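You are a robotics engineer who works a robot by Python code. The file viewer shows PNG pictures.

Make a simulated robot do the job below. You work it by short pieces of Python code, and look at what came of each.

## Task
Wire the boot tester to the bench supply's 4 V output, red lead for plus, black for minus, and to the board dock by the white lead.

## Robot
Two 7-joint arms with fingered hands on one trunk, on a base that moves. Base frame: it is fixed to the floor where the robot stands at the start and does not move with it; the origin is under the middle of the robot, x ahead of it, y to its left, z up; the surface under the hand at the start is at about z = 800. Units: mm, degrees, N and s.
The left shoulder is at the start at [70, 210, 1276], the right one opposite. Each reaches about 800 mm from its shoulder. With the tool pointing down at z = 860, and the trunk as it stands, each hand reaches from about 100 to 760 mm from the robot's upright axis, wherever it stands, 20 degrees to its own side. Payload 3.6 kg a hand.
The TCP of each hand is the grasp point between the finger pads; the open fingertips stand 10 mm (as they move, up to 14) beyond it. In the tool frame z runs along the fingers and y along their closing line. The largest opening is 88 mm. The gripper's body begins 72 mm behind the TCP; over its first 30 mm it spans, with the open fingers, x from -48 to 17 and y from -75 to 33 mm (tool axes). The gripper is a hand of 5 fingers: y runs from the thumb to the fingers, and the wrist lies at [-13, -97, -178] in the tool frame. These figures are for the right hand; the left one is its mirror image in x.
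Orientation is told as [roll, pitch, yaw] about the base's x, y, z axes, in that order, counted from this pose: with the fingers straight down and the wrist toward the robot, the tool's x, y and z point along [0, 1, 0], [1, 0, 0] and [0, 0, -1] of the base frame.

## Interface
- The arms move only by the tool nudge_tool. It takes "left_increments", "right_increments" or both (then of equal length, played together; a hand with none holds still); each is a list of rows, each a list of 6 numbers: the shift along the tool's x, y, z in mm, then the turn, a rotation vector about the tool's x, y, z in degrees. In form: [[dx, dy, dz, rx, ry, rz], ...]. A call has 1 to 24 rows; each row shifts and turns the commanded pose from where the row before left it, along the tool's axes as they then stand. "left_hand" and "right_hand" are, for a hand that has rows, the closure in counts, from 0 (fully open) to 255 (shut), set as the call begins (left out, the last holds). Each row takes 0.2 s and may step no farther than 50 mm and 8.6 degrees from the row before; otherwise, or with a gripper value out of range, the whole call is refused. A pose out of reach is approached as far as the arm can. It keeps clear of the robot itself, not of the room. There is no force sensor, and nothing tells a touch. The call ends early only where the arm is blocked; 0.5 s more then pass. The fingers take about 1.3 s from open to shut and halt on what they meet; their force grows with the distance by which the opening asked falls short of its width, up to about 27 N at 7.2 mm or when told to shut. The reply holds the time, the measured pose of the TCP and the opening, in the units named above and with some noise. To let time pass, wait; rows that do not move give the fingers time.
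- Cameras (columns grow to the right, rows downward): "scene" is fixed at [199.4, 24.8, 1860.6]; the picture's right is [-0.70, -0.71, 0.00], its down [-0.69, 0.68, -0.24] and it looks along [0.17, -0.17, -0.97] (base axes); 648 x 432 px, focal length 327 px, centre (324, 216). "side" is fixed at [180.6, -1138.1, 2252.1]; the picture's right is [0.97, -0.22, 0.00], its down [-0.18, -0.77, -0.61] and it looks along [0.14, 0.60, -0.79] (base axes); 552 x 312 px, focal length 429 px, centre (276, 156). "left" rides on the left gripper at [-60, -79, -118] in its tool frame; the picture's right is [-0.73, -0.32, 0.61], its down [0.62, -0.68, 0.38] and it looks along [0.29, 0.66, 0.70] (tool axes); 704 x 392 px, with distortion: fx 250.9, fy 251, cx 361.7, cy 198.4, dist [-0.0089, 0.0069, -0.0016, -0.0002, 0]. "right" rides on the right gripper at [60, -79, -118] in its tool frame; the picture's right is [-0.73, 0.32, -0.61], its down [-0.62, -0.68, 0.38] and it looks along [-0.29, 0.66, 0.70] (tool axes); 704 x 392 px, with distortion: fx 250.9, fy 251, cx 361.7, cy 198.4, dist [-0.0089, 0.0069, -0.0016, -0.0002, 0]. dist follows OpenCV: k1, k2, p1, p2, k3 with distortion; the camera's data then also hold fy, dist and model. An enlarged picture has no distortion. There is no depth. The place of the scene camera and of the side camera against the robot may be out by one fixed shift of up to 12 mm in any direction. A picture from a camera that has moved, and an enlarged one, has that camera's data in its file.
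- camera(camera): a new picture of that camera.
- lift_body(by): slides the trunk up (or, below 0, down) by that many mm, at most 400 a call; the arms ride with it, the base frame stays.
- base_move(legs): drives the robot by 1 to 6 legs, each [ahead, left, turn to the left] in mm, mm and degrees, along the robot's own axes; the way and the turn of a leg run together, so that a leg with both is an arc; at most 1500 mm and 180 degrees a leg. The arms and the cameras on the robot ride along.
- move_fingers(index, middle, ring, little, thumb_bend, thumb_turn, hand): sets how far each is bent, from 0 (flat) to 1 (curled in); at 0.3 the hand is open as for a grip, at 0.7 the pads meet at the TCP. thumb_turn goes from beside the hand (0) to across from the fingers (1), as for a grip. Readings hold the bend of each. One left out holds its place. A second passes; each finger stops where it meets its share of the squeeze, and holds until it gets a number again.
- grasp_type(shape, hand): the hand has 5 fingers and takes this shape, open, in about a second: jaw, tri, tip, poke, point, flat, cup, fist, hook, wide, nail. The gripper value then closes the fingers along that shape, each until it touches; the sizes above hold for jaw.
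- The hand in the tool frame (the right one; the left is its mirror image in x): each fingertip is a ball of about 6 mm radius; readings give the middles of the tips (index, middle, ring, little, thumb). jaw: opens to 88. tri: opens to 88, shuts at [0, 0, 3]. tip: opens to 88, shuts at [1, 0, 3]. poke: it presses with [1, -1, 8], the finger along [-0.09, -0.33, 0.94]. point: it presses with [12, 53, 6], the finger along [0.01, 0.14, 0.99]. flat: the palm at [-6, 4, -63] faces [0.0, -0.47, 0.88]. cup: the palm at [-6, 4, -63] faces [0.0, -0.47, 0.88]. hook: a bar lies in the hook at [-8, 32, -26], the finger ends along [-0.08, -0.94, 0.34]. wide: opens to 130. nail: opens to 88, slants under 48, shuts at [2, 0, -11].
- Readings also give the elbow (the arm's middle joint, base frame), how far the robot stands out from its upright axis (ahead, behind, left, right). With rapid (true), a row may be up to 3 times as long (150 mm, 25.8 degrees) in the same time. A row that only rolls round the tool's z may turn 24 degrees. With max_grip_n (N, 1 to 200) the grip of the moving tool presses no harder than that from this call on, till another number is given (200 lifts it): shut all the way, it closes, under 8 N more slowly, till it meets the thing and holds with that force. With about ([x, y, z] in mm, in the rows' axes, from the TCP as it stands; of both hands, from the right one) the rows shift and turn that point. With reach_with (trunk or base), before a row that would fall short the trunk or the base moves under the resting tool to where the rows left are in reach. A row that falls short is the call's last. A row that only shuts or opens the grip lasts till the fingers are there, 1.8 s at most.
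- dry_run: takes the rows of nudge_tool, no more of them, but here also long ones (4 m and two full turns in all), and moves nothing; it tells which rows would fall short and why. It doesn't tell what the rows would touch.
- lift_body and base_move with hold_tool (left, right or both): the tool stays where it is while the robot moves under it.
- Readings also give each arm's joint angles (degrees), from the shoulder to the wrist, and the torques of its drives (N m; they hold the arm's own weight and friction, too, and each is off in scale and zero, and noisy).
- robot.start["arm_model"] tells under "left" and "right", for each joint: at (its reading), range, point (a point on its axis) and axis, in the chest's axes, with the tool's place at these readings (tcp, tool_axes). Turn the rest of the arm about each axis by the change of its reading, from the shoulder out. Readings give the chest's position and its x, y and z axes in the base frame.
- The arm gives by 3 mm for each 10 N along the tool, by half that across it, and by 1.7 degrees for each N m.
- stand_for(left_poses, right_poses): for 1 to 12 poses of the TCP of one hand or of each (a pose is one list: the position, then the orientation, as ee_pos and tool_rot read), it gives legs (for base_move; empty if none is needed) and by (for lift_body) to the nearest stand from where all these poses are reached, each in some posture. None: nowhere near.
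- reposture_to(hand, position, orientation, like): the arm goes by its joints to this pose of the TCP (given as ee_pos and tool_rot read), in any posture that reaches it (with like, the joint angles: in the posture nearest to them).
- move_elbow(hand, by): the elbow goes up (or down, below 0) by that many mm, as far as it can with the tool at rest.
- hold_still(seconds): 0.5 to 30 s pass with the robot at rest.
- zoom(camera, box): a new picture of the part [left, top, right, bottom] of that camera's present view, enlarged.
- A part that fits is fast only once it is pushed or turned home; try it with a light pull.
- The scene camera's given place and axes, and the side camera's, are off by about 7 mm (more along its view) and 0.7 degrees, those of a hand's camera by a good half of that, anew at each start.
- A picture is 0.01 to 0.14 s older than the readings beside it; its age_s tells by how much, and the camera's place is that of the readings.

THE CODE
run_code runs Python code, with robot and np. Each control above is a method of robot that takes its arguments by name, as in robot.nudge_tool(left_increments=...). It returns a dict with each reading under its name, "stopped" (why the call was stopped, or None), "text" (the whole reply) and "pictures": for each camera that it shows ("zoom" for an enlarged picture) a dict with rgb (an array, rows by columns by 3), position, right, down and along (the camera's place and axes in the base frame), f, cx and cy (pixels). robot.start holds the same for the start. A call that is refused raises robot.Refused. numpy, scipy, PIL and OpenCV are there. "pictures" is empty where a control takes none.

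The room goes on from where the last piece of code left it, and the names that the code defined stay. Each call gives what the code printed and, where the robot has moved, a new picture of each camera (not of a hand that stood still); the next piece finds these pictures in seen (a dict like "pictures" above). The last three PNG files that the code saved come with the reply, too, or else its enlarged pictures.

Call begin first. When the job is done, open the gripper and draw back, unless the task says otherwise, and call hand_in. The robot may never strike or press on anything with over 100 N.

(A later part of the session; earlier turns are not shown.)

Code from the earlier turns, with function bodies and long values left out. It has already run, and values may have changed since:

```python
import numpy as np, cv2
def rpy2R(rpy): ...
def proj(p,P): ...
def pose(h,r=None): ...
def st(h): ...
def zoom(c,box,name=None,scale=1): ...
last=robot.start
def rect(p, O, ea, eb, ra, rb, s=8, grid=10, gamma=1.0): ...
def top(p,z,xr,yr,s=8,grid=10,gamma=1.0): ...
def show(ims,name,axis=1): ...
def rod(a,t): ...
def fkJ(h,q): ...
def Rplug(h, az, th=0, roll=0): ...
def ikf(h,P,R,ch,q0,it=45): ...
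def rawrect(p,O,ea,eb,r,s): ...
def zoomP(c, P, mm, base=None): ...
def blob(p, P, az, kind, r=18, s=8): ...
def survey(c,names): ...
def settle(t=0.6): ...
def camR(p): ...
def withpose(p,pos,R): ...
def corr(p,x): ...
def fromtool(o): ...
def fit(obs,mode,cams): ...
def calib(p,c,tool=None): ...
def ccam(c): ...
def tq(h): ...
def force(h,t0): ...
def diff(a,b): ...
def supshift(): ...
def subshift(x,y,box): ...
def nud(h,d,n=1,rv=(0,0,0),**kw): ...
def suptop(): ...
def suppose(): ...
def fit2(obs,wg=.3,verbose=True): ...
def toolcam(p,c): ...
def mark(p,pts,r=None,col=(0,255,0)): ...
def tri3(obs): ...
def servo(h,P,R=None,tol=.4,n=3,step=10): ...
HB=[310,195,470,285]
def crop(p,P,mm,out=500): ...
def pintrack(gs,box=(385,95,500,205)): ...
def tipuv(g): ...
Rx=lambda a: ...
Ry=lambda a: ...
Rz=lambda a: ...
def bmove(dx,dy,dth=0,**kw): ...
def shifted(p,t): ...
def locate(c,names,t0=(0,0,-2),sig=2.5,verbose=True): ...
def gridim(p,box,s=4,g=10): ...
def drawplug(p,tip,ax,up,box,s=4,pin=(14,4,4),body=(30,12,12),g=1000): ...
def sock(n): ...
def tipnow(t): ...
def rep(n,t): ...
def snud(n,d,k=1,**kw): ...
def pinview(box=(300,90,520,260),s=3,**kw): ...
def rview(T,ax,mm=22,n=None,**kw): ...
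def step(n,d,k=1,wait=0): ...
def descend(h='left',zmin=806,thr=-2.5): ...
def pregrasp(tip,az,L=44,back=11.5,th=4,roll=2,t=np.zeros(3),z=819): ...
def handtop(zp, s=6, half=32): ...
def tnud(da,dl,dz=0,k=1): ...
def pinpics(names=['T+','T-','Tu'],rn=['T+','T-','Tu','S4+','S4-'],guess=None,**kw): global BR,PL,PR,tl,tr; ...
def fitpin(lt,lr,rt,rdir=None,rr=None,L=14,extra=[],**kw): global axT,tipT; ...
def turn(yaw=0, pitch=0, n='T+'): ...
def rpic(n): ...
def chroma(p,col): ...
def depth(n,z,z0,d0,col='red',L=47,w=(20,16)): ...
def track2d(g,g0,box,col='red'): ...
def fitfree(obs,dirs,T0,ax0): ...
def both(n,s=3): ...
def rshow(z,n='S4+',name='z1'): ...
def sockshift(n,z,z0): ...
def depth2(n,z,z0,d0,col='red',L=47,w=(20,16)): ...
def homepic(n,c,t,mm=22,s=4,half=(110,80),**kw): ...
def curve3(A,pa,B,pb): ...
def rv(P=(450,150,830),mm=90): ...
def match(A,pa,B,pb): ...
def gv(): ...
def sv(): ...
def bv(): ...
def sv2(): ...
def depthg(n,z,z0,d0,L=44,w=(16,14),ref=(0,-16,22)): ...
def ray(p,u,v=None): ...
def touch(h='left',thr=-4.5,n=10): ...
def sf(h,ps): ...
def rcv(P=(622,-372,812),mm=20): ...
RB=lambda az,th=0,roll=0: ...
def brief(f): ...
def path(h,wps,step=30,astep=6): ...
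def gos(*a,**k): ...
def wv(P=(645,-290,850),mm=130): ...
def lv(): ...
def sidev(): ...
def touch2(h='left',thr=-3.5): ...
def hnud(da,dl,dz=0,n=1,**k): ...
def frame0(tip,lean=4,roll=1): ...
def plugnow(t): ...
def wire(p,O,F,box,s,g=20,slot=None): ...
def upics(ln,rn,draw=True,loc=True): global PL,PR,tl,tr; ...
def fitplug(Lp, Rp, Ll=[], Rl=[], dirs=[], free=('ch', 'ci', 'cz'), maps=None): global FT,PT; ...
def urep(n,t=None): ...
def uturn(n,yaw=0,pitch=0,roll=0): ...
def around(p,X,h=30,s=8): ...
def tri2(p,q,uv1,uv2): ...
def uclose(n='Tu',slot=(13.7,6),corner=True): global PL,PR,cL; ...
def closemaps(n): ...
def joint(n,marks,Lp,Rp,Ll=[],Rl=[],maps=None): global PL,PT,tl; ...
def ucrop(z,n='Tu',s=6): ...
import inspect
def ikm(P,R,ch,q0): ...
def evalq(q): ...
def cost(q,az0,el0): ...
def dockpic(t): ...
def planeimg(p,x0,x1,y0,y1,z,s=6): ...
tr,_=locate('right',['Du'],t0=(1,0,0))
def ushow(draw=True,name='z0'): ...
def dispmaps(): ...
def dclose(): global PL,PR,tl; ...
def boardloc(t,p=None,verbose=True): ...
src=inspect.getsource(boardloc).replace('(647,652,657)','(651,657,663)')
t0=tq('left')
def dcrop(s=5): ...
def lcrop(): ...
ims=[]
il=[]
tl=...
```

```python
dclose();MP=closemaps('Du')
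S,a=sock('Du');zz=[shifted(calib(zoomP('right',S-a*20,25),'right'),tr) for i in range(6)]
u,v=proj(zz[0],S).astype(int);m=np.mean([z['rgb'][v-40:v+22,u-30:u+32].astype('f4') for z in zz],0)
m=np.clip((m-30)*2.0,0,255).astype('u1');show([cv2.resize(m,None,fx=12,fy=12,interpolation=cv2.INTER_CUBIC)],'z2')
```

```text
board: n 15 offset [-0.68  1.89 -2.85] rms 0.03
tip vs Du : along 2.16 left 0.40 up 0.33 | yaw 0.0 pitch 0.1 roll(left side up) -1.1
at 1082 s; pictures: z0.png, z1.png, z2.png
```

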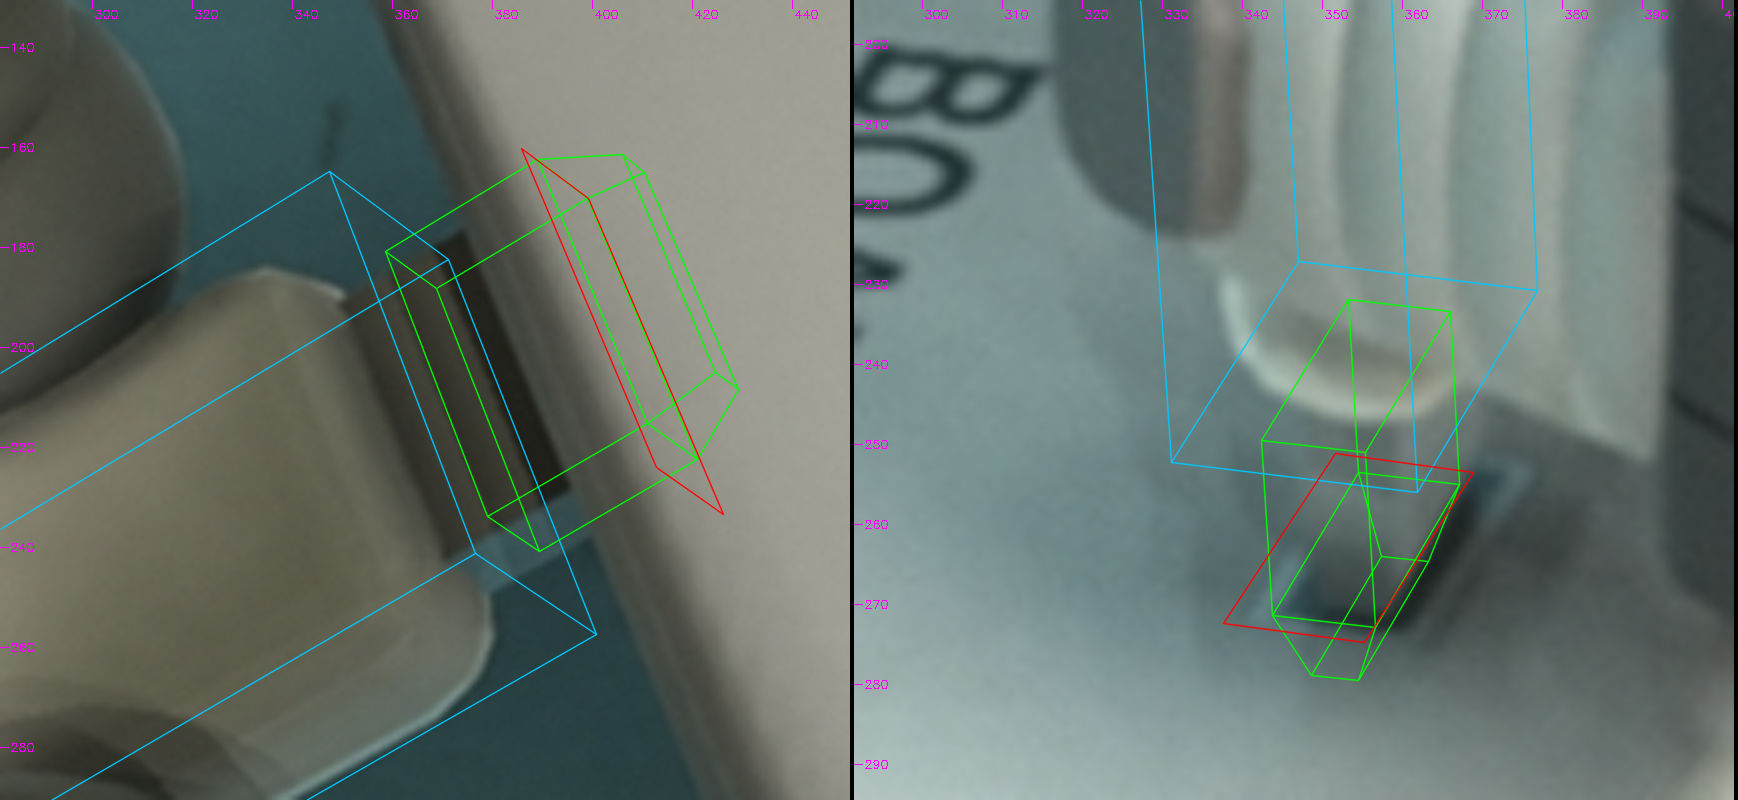

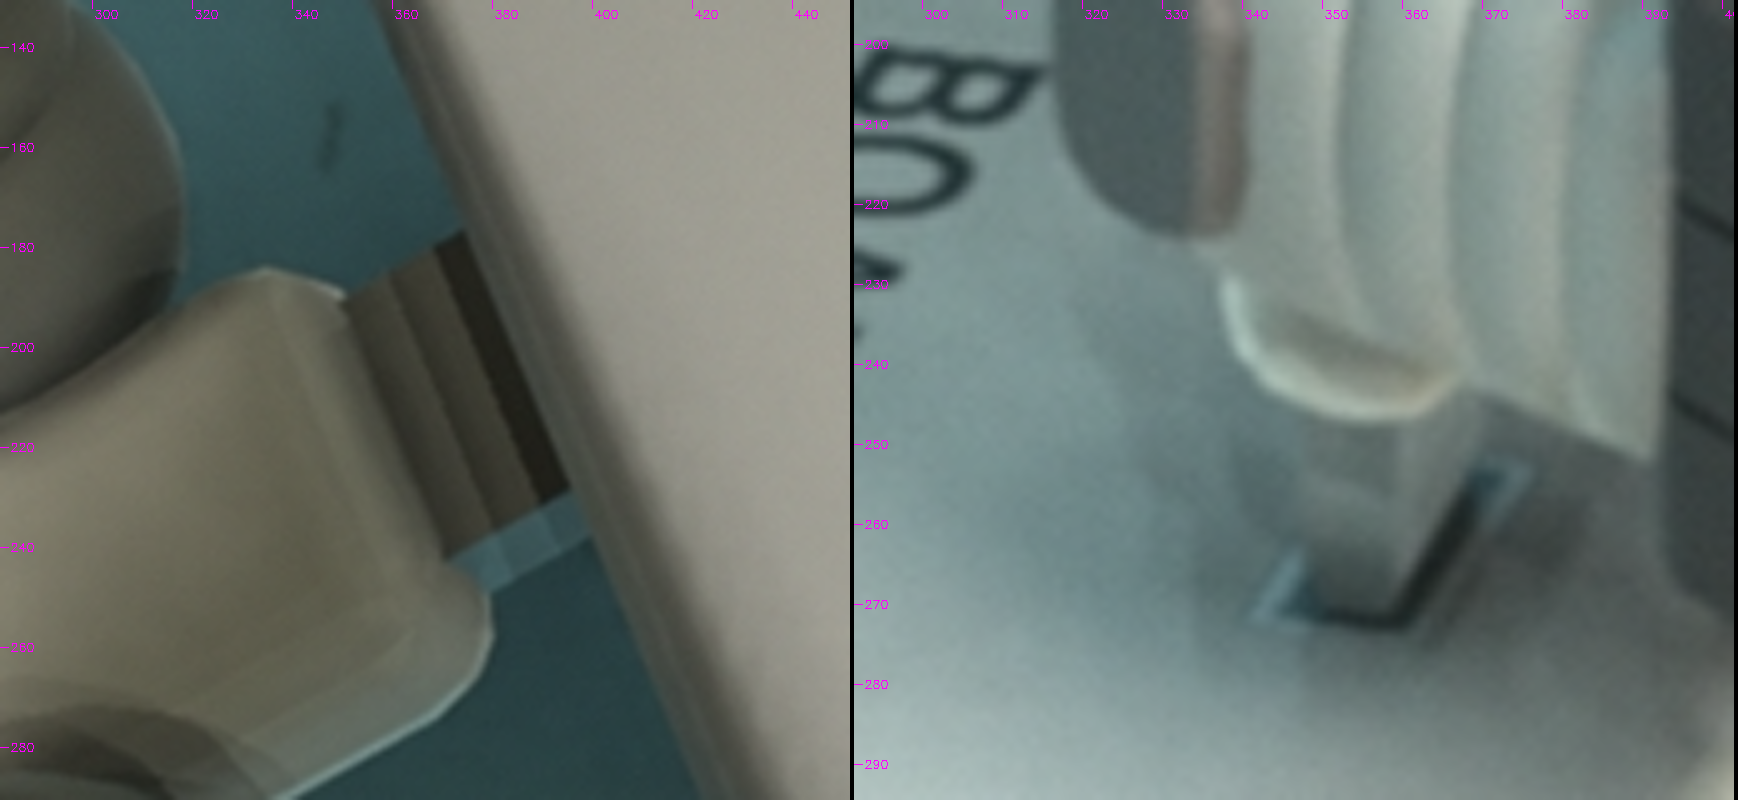

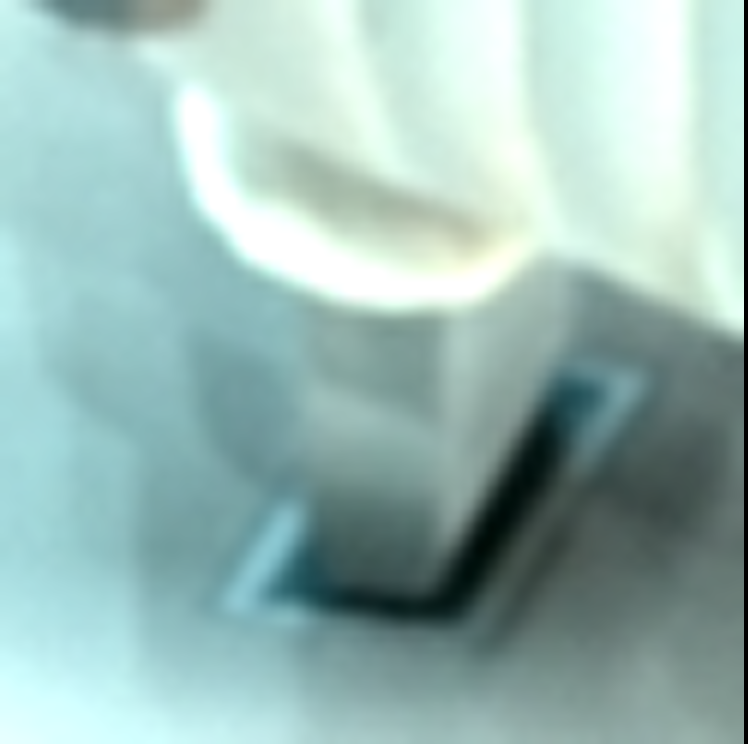

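```python
ZR0=ZR;S,a=sock('Du')
def dcrop(s=5):
    z=rpic('Du');u,v=proj(z,S).astype(int);globals()['ZR']=z
    # centre on the dock's lettering so that the crops line up
    T=ZT;g=cv2.matchTemplate(z['rgb'][v-90:v+60,u-110:u-10],T,cv2.TM_CCOEFF_NORMED);i,j=np.unravel_index(g.argmax(),g.shape);v+=i-30;u+=j-25
    return cv2.resize(z['rgb'][v-65:v+25,u-40:u+45],None,fx=s,fy=s,interpolation=cv2.INTER_CUBIC)
z=rpic('Du');u,v=proj(z,S).astype(int);ZT=z['rgb'][v-60:v+30,u-85:u-38].copy()
ims=[dcrop()];il=[lcrop()]
snud('Du',[.2,0,-.2],2,grip=255,max_grip_n=14);settle(.8);print(force('left',t0),np.array(last['left_fingertips'])[[0,1,4]].ravel())
ims.append(dcrop());il.append(lcrop());tl=boardloc(tl);urep('Du')
for i,d in enumerate([[1.3,0,0],[1.3,-.1,-.1]]):
    f=step('Du',d,1,.5);ims.append(dcrop());il.append(lcrop());tl=boardloc(tl);urep('Du')
    if abs(f)>7: break
show([np.hstack(ims),np.hstack(il)],'z0',0)
```

```text
[ 1.84  0.82 -1.46] [ -6.6  10.1   4.2   8.3  11.2   3.2   0.4 -10.    2.4]
board: n 15 offset [-0.83  1.26 -2.03] rms 0.05
tip vs Du : along 2.31 left 0.01 up 0.52 | yaw 0.1 pitch 0.0 roll(left side up) -1.2
[608.1 -66.2 848.6] F [ 3.93 -0.27 -1.29] tips [ -6.6  10.1   4.2   8.3  11.2   3.2   0.4 -10.    2.4]
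board: n 15 offset [-1.9   0.25 -2.49] rms 0.04
tip vs Du : along 3.14 left 0.02 up 0.56 | yaw 0.1 pitch 0.0 roll(left side up) -1.2
[606.7 -67.1 849.7] F [ 5.45  0.07 -1.89] tips [ -6.6  10.1   4.2   8.3  11.2   3.2   0.4 -10.    2.4]
board: n 15 offset [-0.04  1.32 -3.42] rms 0.02
tip vs Du : along 3.59 left 0.17 up 0.68 | yaw 0.0 pitch -0.1 roll(left side up) -1.1
at 1086 s; pictures: scene, left, side, z0.png
```

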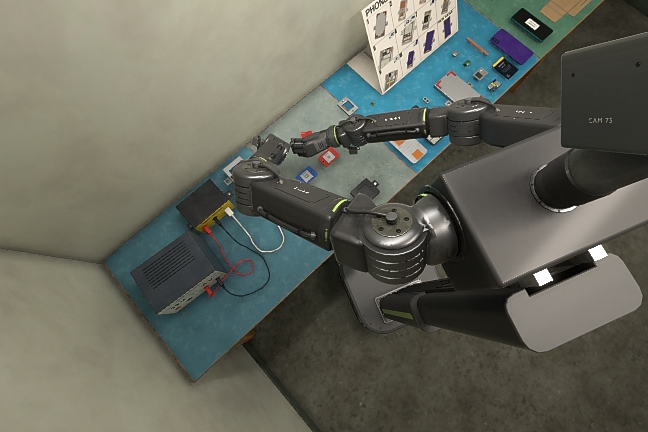

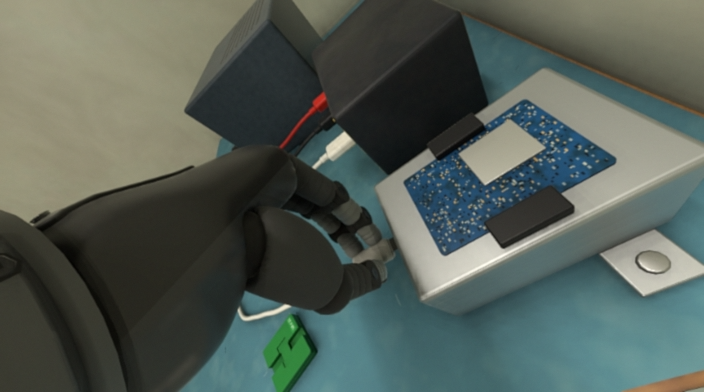

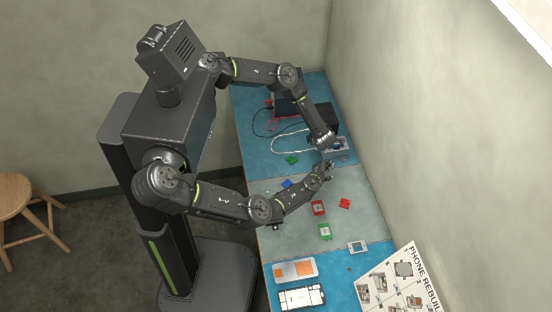

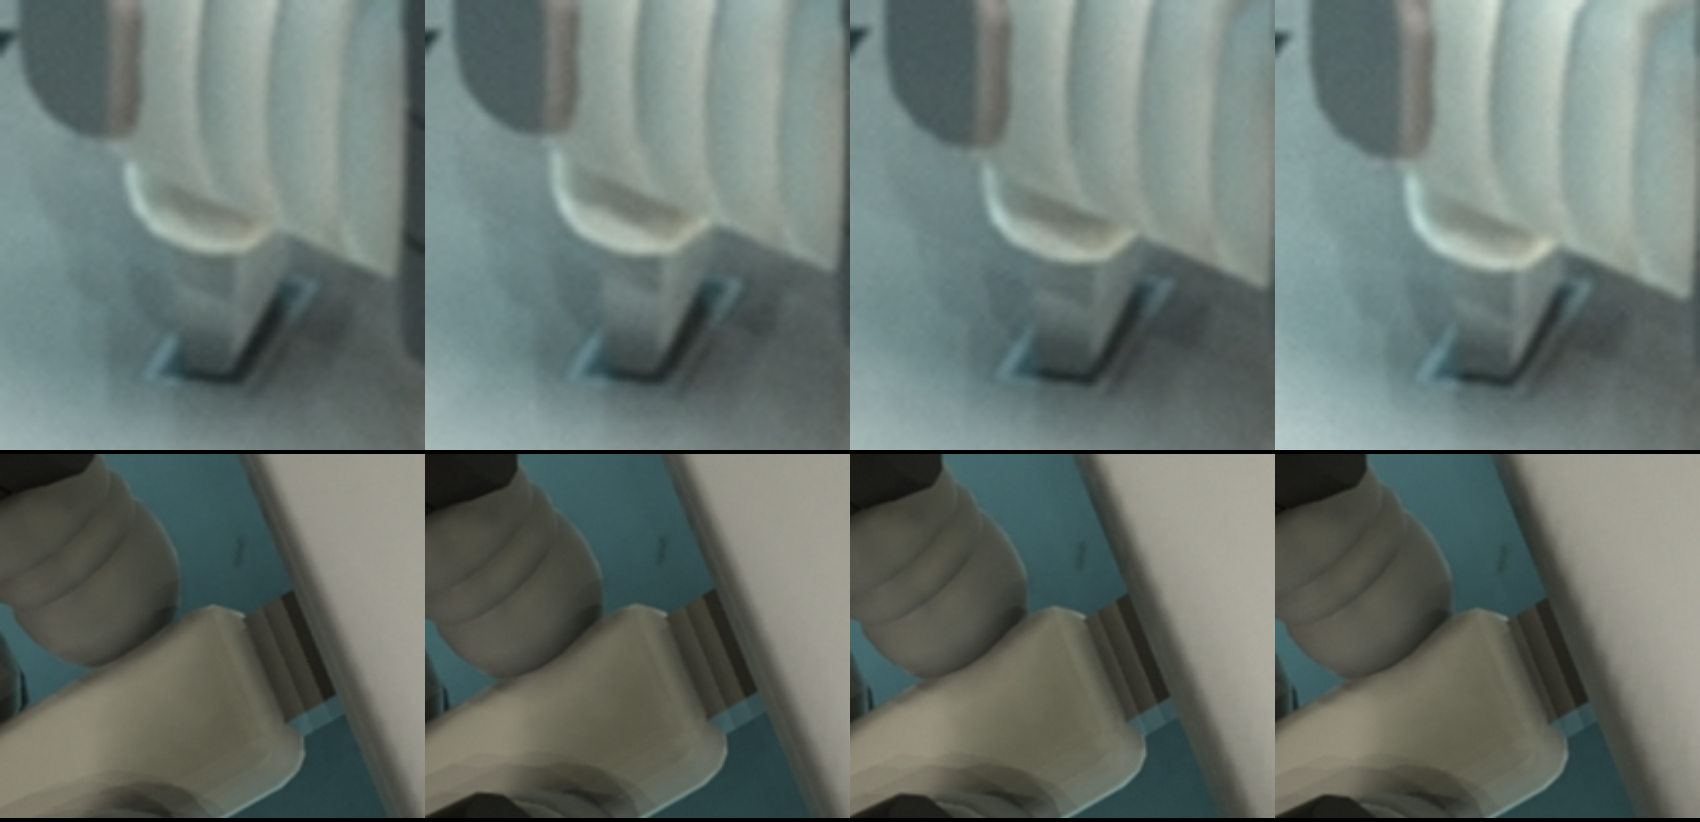

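```python
ims=[];il=[]
for i,d in enumerate([[1.6,-.1,-.4],[1.7,-.1,-.3],[1.7,-.1,-.2],[1.7,-.1,-.1]]):
    f=step('Du',d,1,.5);ims.append(dcrop());il.append(lcrop());tl=boardloc(tl);urep('Du')
    if abs(f)>15: break
show([np.hstack(ims),np.hstack(il)],'z0',0)
```

```text
[607.1 -65.6 848.6] F [ 7.53 -0.13 -1.89] tips [-6.6 10.1  4.2  8.3 11.2  3.2  1.4 -9.3  2.1]
board: n 15 offset [ 0.64  0.31 -3.03] rms 0.01
tip vs Du : along 4.66 left 0.69 up -0.03 | yaw 0.0 pitch -0.1 roll(left side up) -1.1
[609.5 -65.3 849. ] F [ 7.88 -0.43 -1.9 ] tips [-6.6 10.1  4.2  8.3 11.2  3.2  1.4 -9.3  2.1]
board: n 15 offset [-0.81  0.24 -3.12] rms 0.02
tip vs Du : along 5.60 left 0.94 up 0.28 | yaw 0.0 pitch -0.1 roll(left side up) -1.1
[610.2 -66.6 847.3] F [10.84 -0.58 -2.94] tips [-6.6 10.1  4.2  8.3 11.2  3.2  1.4 -9.3  2.1]
board: n 15 offset [-0.88  0.99 -2.17] rms 0.03
tip vs Du : along 6.24 left 0.45 up -0.50 | yaw 0.1 pitch -0.2 roll(left side up) -1.1
[613.3 -66.5 848.8] F [ 9.21 -0.47 -1.63] tips [ -6.6  10.1   4.2   8.3  11.2   3.2   0.3 -10.4   1.4]
board: n 15 offset [-1.12  0.16 -3.48] rms 0.03
tip vs Du : along 9.11 left -0.19 up -0.31 | yaw 0.1 pitch -0.2 roll(left side up) -1.1
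at 1090 s; pictures: scene, left, side, z0.png
```

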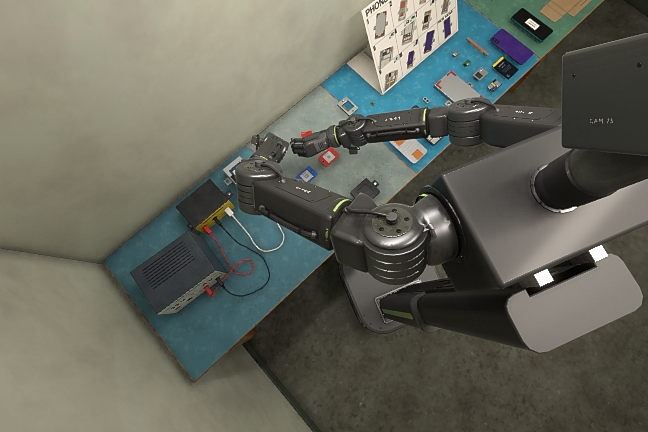

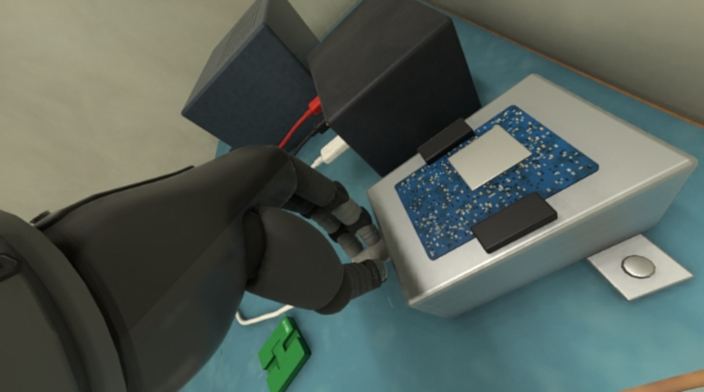

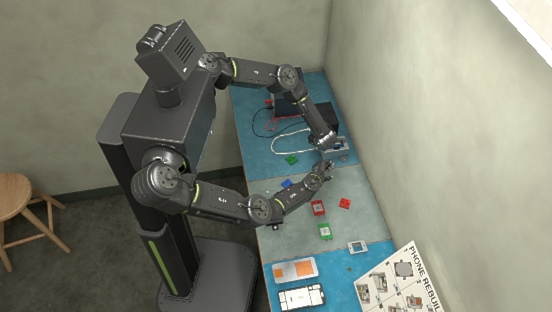

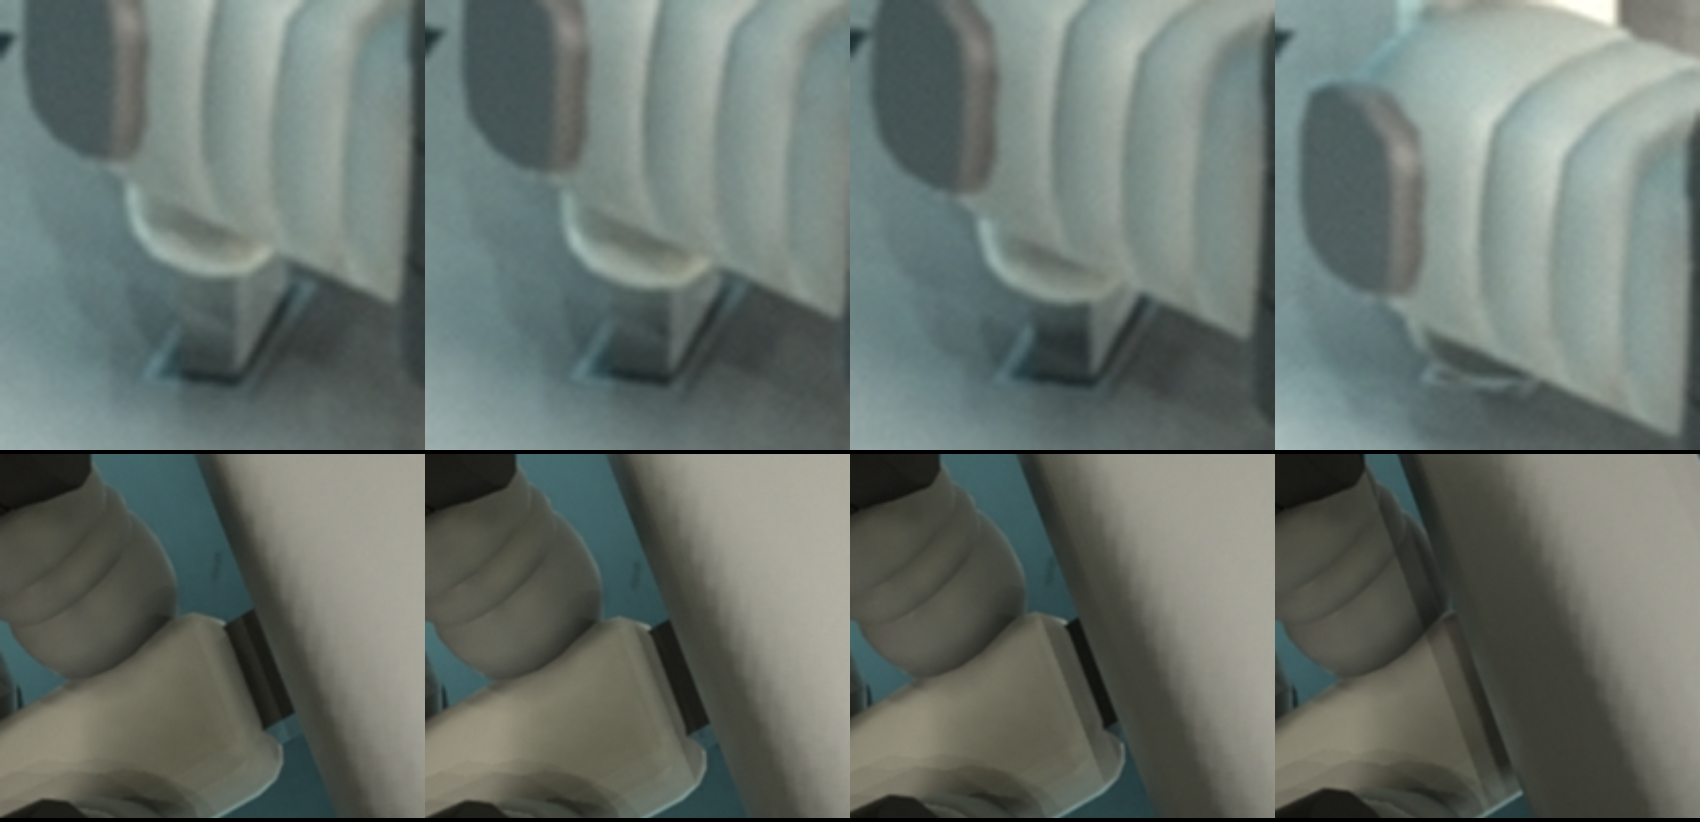

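```python
ims=[dcrop()];il=[lcrop()]
for i,d in enumerate([[1.6,0,0],[1.6,-.1,0],[1.5,-.1,0]]):
    f=step('Du',d,1,.5);ims.append(dcrop());il.append(lcrop());tl=boardloc(tl);urep('Du')
    if abs(f)>15: break
show([np.hstack(ims),np.hstack(il)],'z0',0)
```

```text
[613.3 -66.6 847.8] F [11.87 -1.1  -1.9 ] tips [ -6.6  10.1   4.2   8.3  11.2   3.2   0.3 -10.7   2.4]
board: n 15 offset [-0.2   0.62 -2.2 ] rms 0.05
tip vs Du : along 10.02 left 0.23 up -0.03 | yaw 0.2 pitch -0.2 roll(left side up) -1.1
[614.4 -67.6 847.7] F [13.54 -0.66 -2.27] tips [ -6.6  10.1   4.2   8.3  11.2   3.2   0.3 -10.7   2.4]
board: n 15 offset [-0.76  1.77 -1.96] rms 0.05
tip vs Du : along 10.56 left 0.39 up 0.10 | yaw 0.2 pitch -0.2 roll(left side up) -1.1
[615.7 -67.7 848.1] F [15.46 -2.12 -2.46] tips [ -6.6  10.1   4.2   8.3  11.2   3.2   0.3 -10.7   2.4]
board: n 15 offset [-0.77  1.87 -2.97] rms 0.01
tip vs Du : along 11.85 left 0.35 up -0.51 | yaw 0.0 pitch -0.2 roll(left side up) -1.0
at 1093 s; pictures: scene, side, z0.png
```

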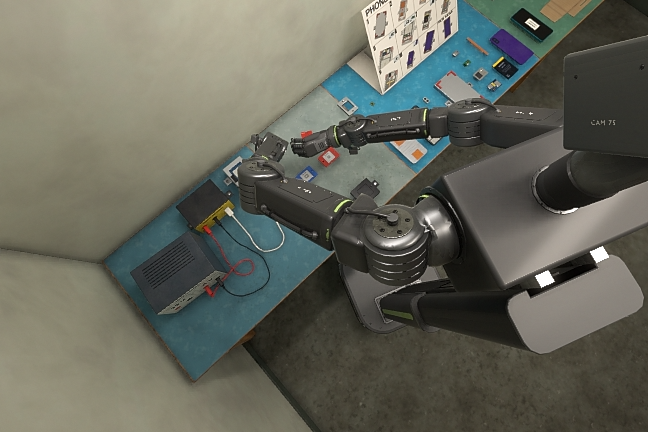

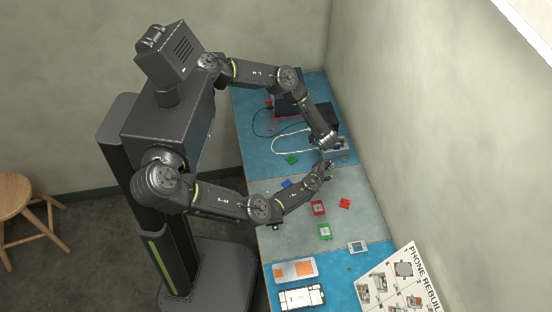

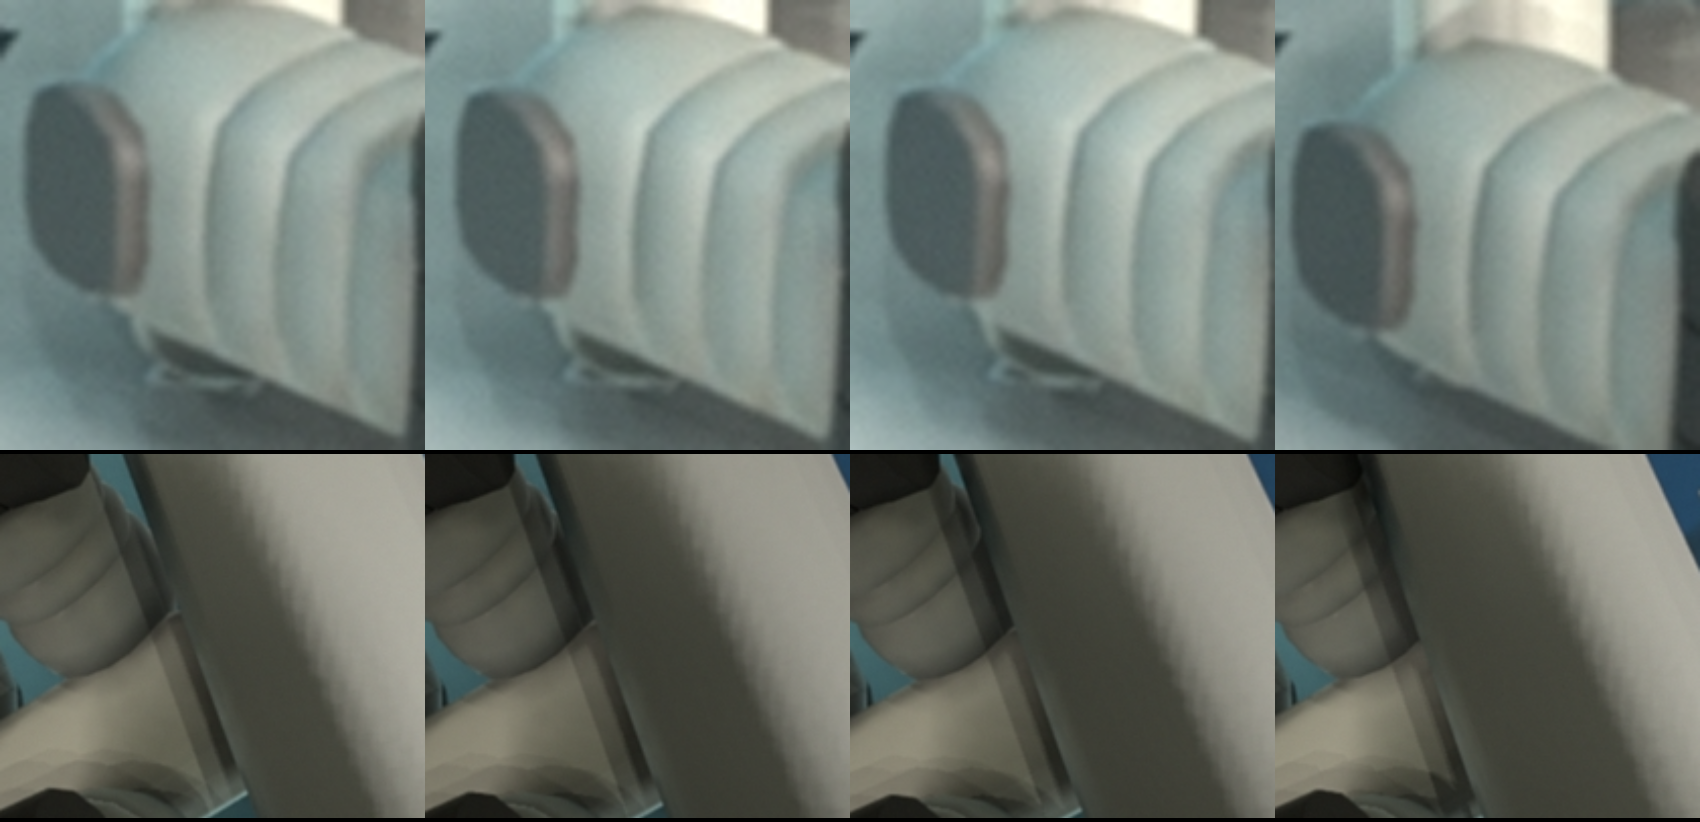

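```python
ims=[];il=[]
for i in range(4):
    f=step('Du',[-2.5,.15,.15],1,.5)
    if f<2.5: break
ims.append(dcrop());il.append(lcrop());tl=boardloc(tl);urep('Du')
snud('Du',[-.1,0,0],2,grip=231,max_grip_n=200);settle(.8);print('eased',force('left',t0))
ims.append(dcrop());il.append(lcrop())
f=step('Du',[-2.5,0,0],2,.6);ims.append(dcrop());il.append(lcrop());tl=boardloc(tl);urep('Du')
f=step('Du',[-1.5,0,0],2,.6);ims.append(dcrop());il.append(lcrop());tl=boardloc(tl);urep('Du')
show([np.hstack(ims),np.hstack(il)],'z0',0)
```

```text
[614.6 -67.7 848.7] F [10.21 -1.42 -0.38] tips [ -6.6  10.1   4.2   8.3  11.2   3.2  -0.3 -11.    2.2]
[613.  -66.7 847.8] F [ 4.85 -0.75 -0.22] tips [ -6.6  10.1   4.2   8.3  11.2   3.2  -1.2 -10.1   2.2]
[612.3 -67.9 848.4] F [ 1.4  -0.57  0.34] tips [ -6.7   9.5   4.7   8.3  11.2   3.2  -1.2 -10.1   2.2]
board: n 15 offset [-0.14  1.61 -3.6 ] rms 0.03
tip vs Du : along 9.12 left -0.23 up -0.71 | yaw -0.1 pitch 0.1 roll(left side up) -1.0
eased [ 0.07 -0.37  0.59]
[610.3 -67.9 847.2] F [-1.55 -0.66 -0.83] tips [ -7.4  10.9   2.8   7.   12.1   2.7  -1.  -10.2   2. ]
board: n 15 offset [ 0.12  1.44 -2.75] rms 0.03
tip vs Du : along 7.36 left -0.41 up -1.15 | yaw 0.0 pitch -0.1 roll(left side up) -1.1
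[607.9 -67.4 848.3] F [-1.35  0.39 -2.51] tips [ -7.1  10.7   3.    7.2  11.5   2.7  -1.7 -11.4   2.6]
board: n 15 offset [ 1.18  1.46 -3.84] rms 0.03
tip vs Du : along 6.02 left 0.07 up -1.10 | yaw 0.0 pitch -0.0 roll(left side up) -1.1
at 1102 s; pictures: scene, left, side, z0.png
```

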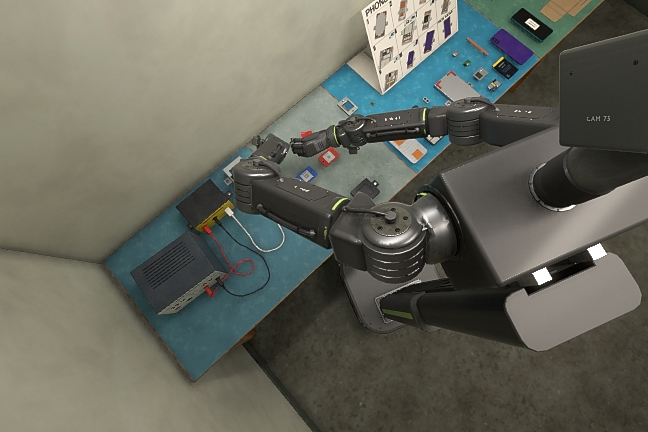

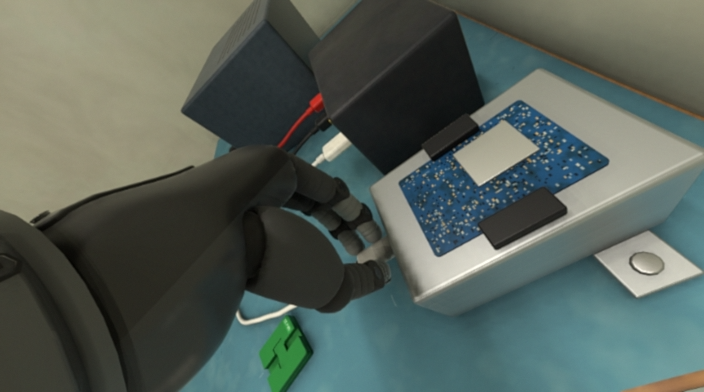

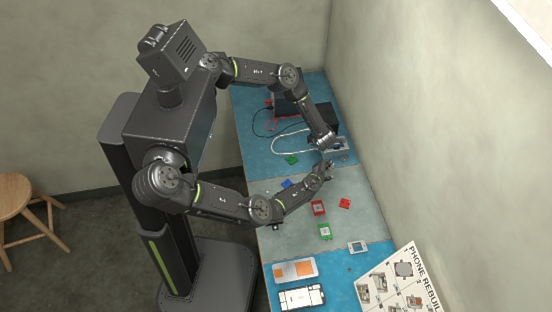

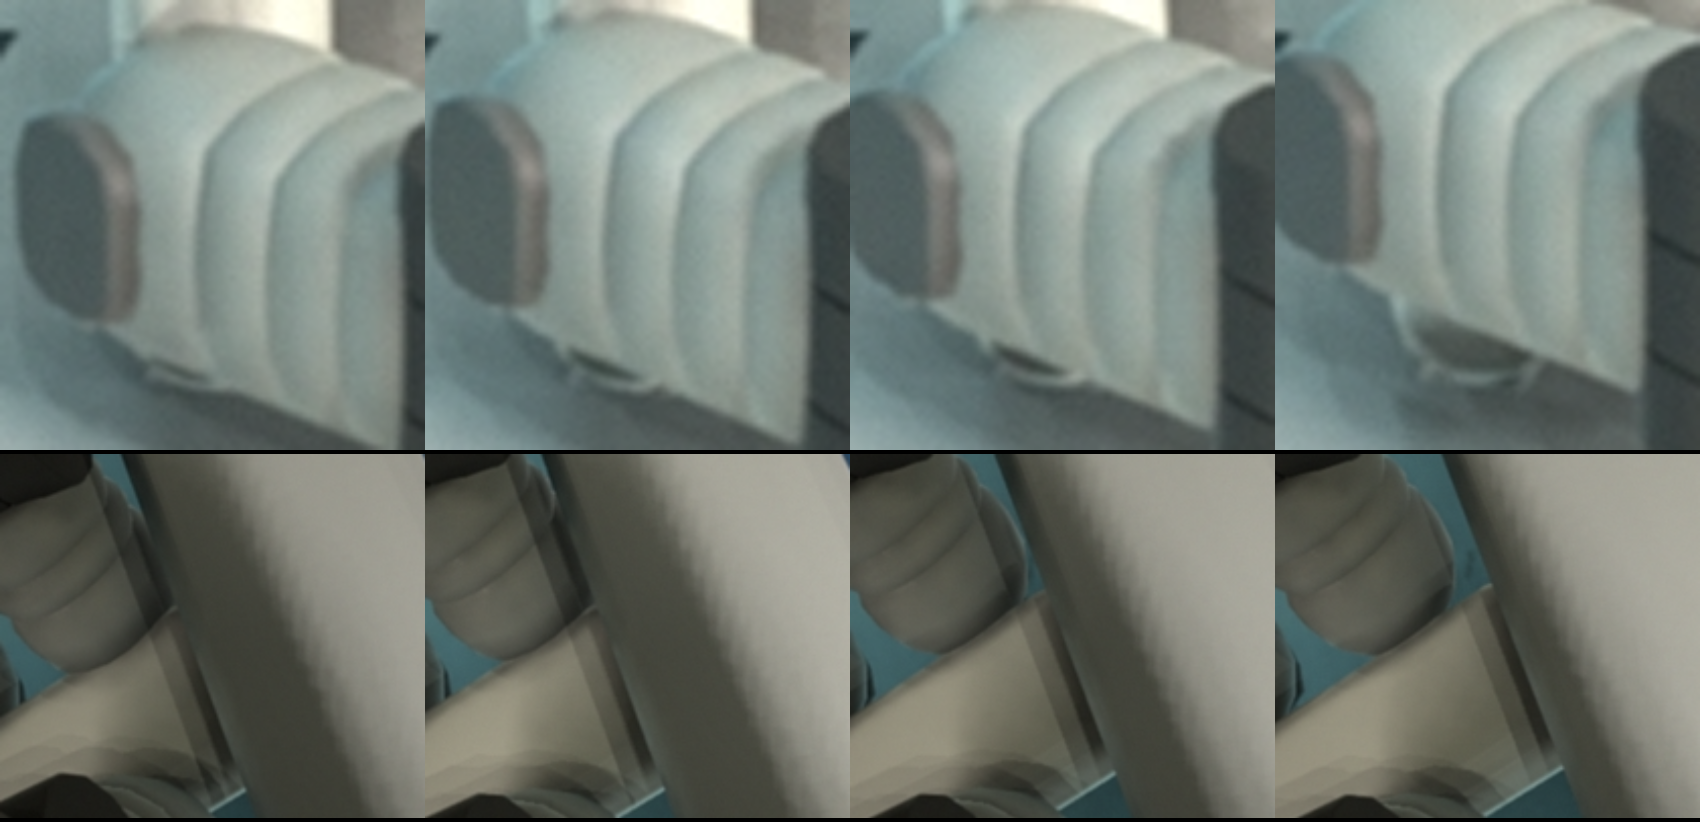

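```python
f=step('Du',[3,0,.8],2,.5);f=step('Du',[-1.5,0,0],1,.5)
snud('Du',[-.1,0,0],3,grip=203);settle(.8);print(np.array(last['left_fingertips'])[[0,1,4]].ravel(),last['left_finger_gap'])
ims=[dcrop()];il=[lcrop()]
snud('Du',[-3,0,14],3);settle(.5);ims.append(dcrop());il.append(lcrop())
snud('Du',[-6,0,22],3);settle(.5);ims.append(dcrop());il.append(lcrop())
show([np.hstack(ims),np.hstack(il)],'z0',0);st('left')
```

```text
[609.8 -67.1 847.8] F [ 2.2  -1.03  1.61] tips [-7.1 10.7  3.   7.2 11.5  2.7  0.1 -9.1  1.7]
[609.3 -67.3 847.5] F [ 0.55 -0.58  0.58] tips [ -7.1  10.7   3.    6.6  12.1   2.7  -0.6 -10.1   2.6]
[ -7.3  15.5   3.    6.9  15.5   3.1  -0.1 -16.    3.2] 16.9
left pos [602.3, -66.7, 884.9] rot [-3.5, -1.8, 92.8] gap 16.9 q [64.7, 43.8, -115.3, 72.4, 61.2, -79.0, 162.7] elb [450.6, -17.0, 1275.5] t 1110.2
at 1110 s; pictures: scene, left, side, z0.png
```

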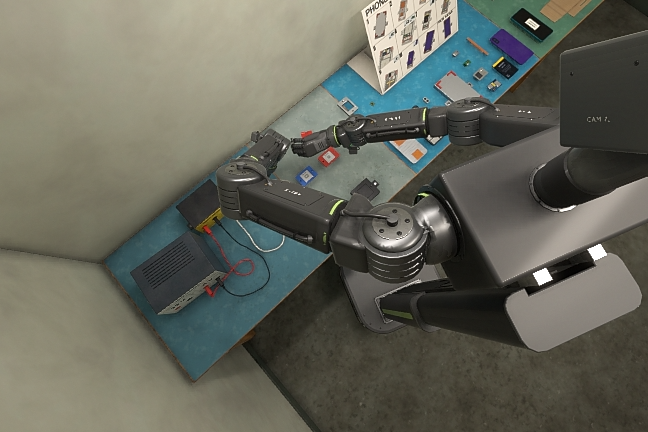

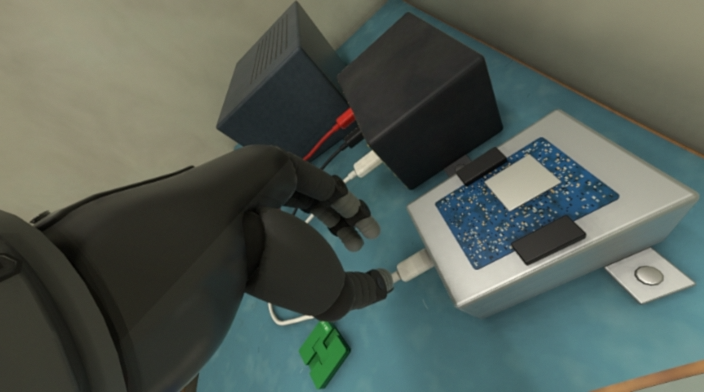

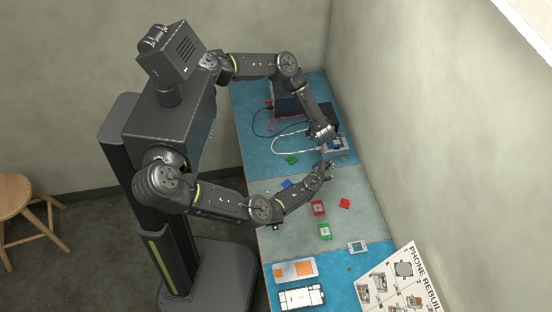

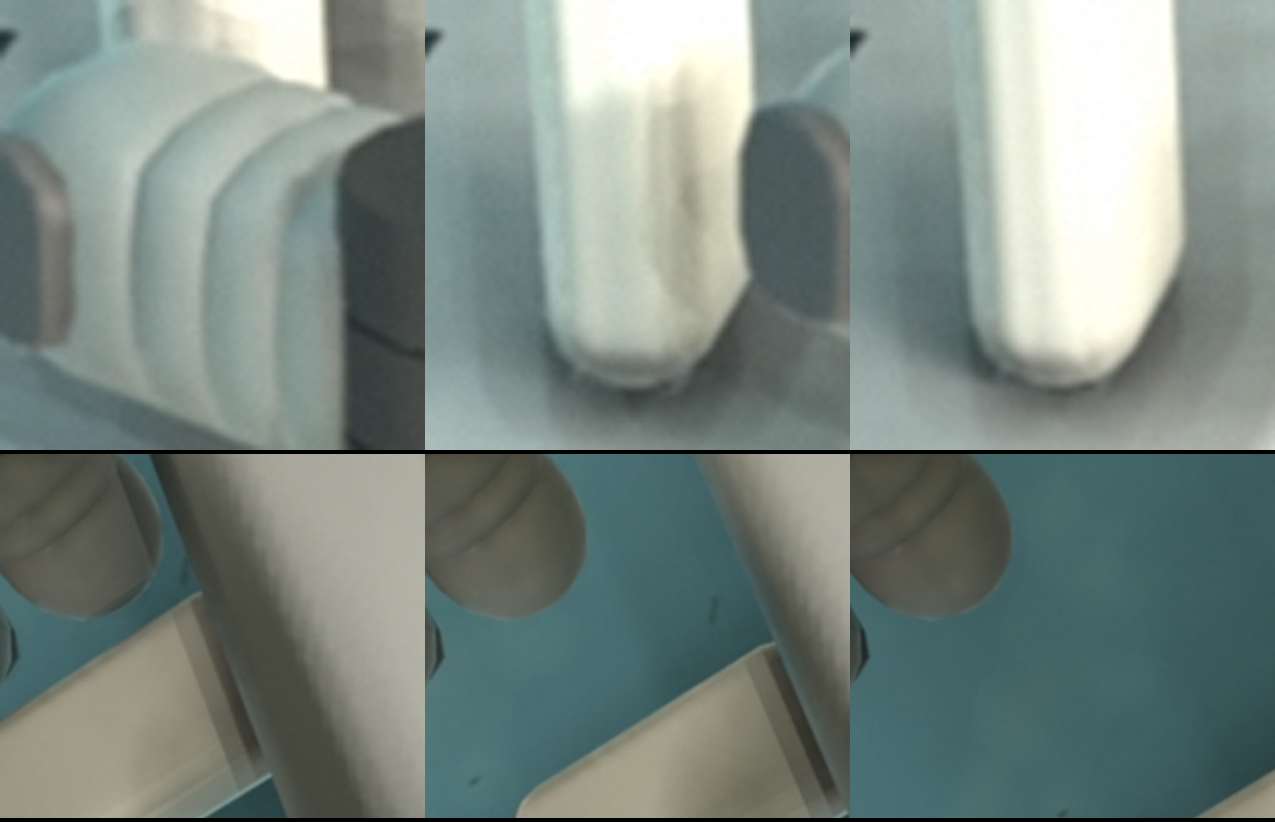

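```python
zD=zoomP('right',np.array([590,-66,838.]),45)['rgb']
P,R=pose('right')
r=gos('right',[(np.array([560,-320,950.]),rpy2R([-30,-15,65])),(np.array([450,-420,1000.]),rpy2R([0,-25,30]))],step=20,astep=6)
r=gos('left',[(np.array([575,-60,915.]),Rplug('left',-12,2,0)),(np.array([500,-30,960.]),Rplug('left',-45,2,0)),(np.array([440,20,985.]),Rplug('left',-70,2,0))],step=15,astep=5)
settle(.6)
show([np.ascontiguousarray(np.rot90(zD)),cv2.resize(zoom('scene',[120,140,400,330])['rgb'],(1056,704))],'z0')
```

```text
right pos [452.0, -422.2, 1001.8] rot [0.1, -24.7, 30.2] gap 18.2 q [41.9, 38.2, -84.5, 110.0, 1.2, -27.3, 51.9] elb [122.2, -728.6, 1195.4] t 1113.7
left pos [437.7, 21.3, 985.9] rot [-1.7, 0.0, 20.2] gap 17.0 q [65.6, 99.9, -127.4, 131.7, -4.6, -56.4, 124.1] elb [265.7, 180.7, 1385.6] t 1117.4
at 1118 s; pictures: scene, right, left, side, z0.png
```

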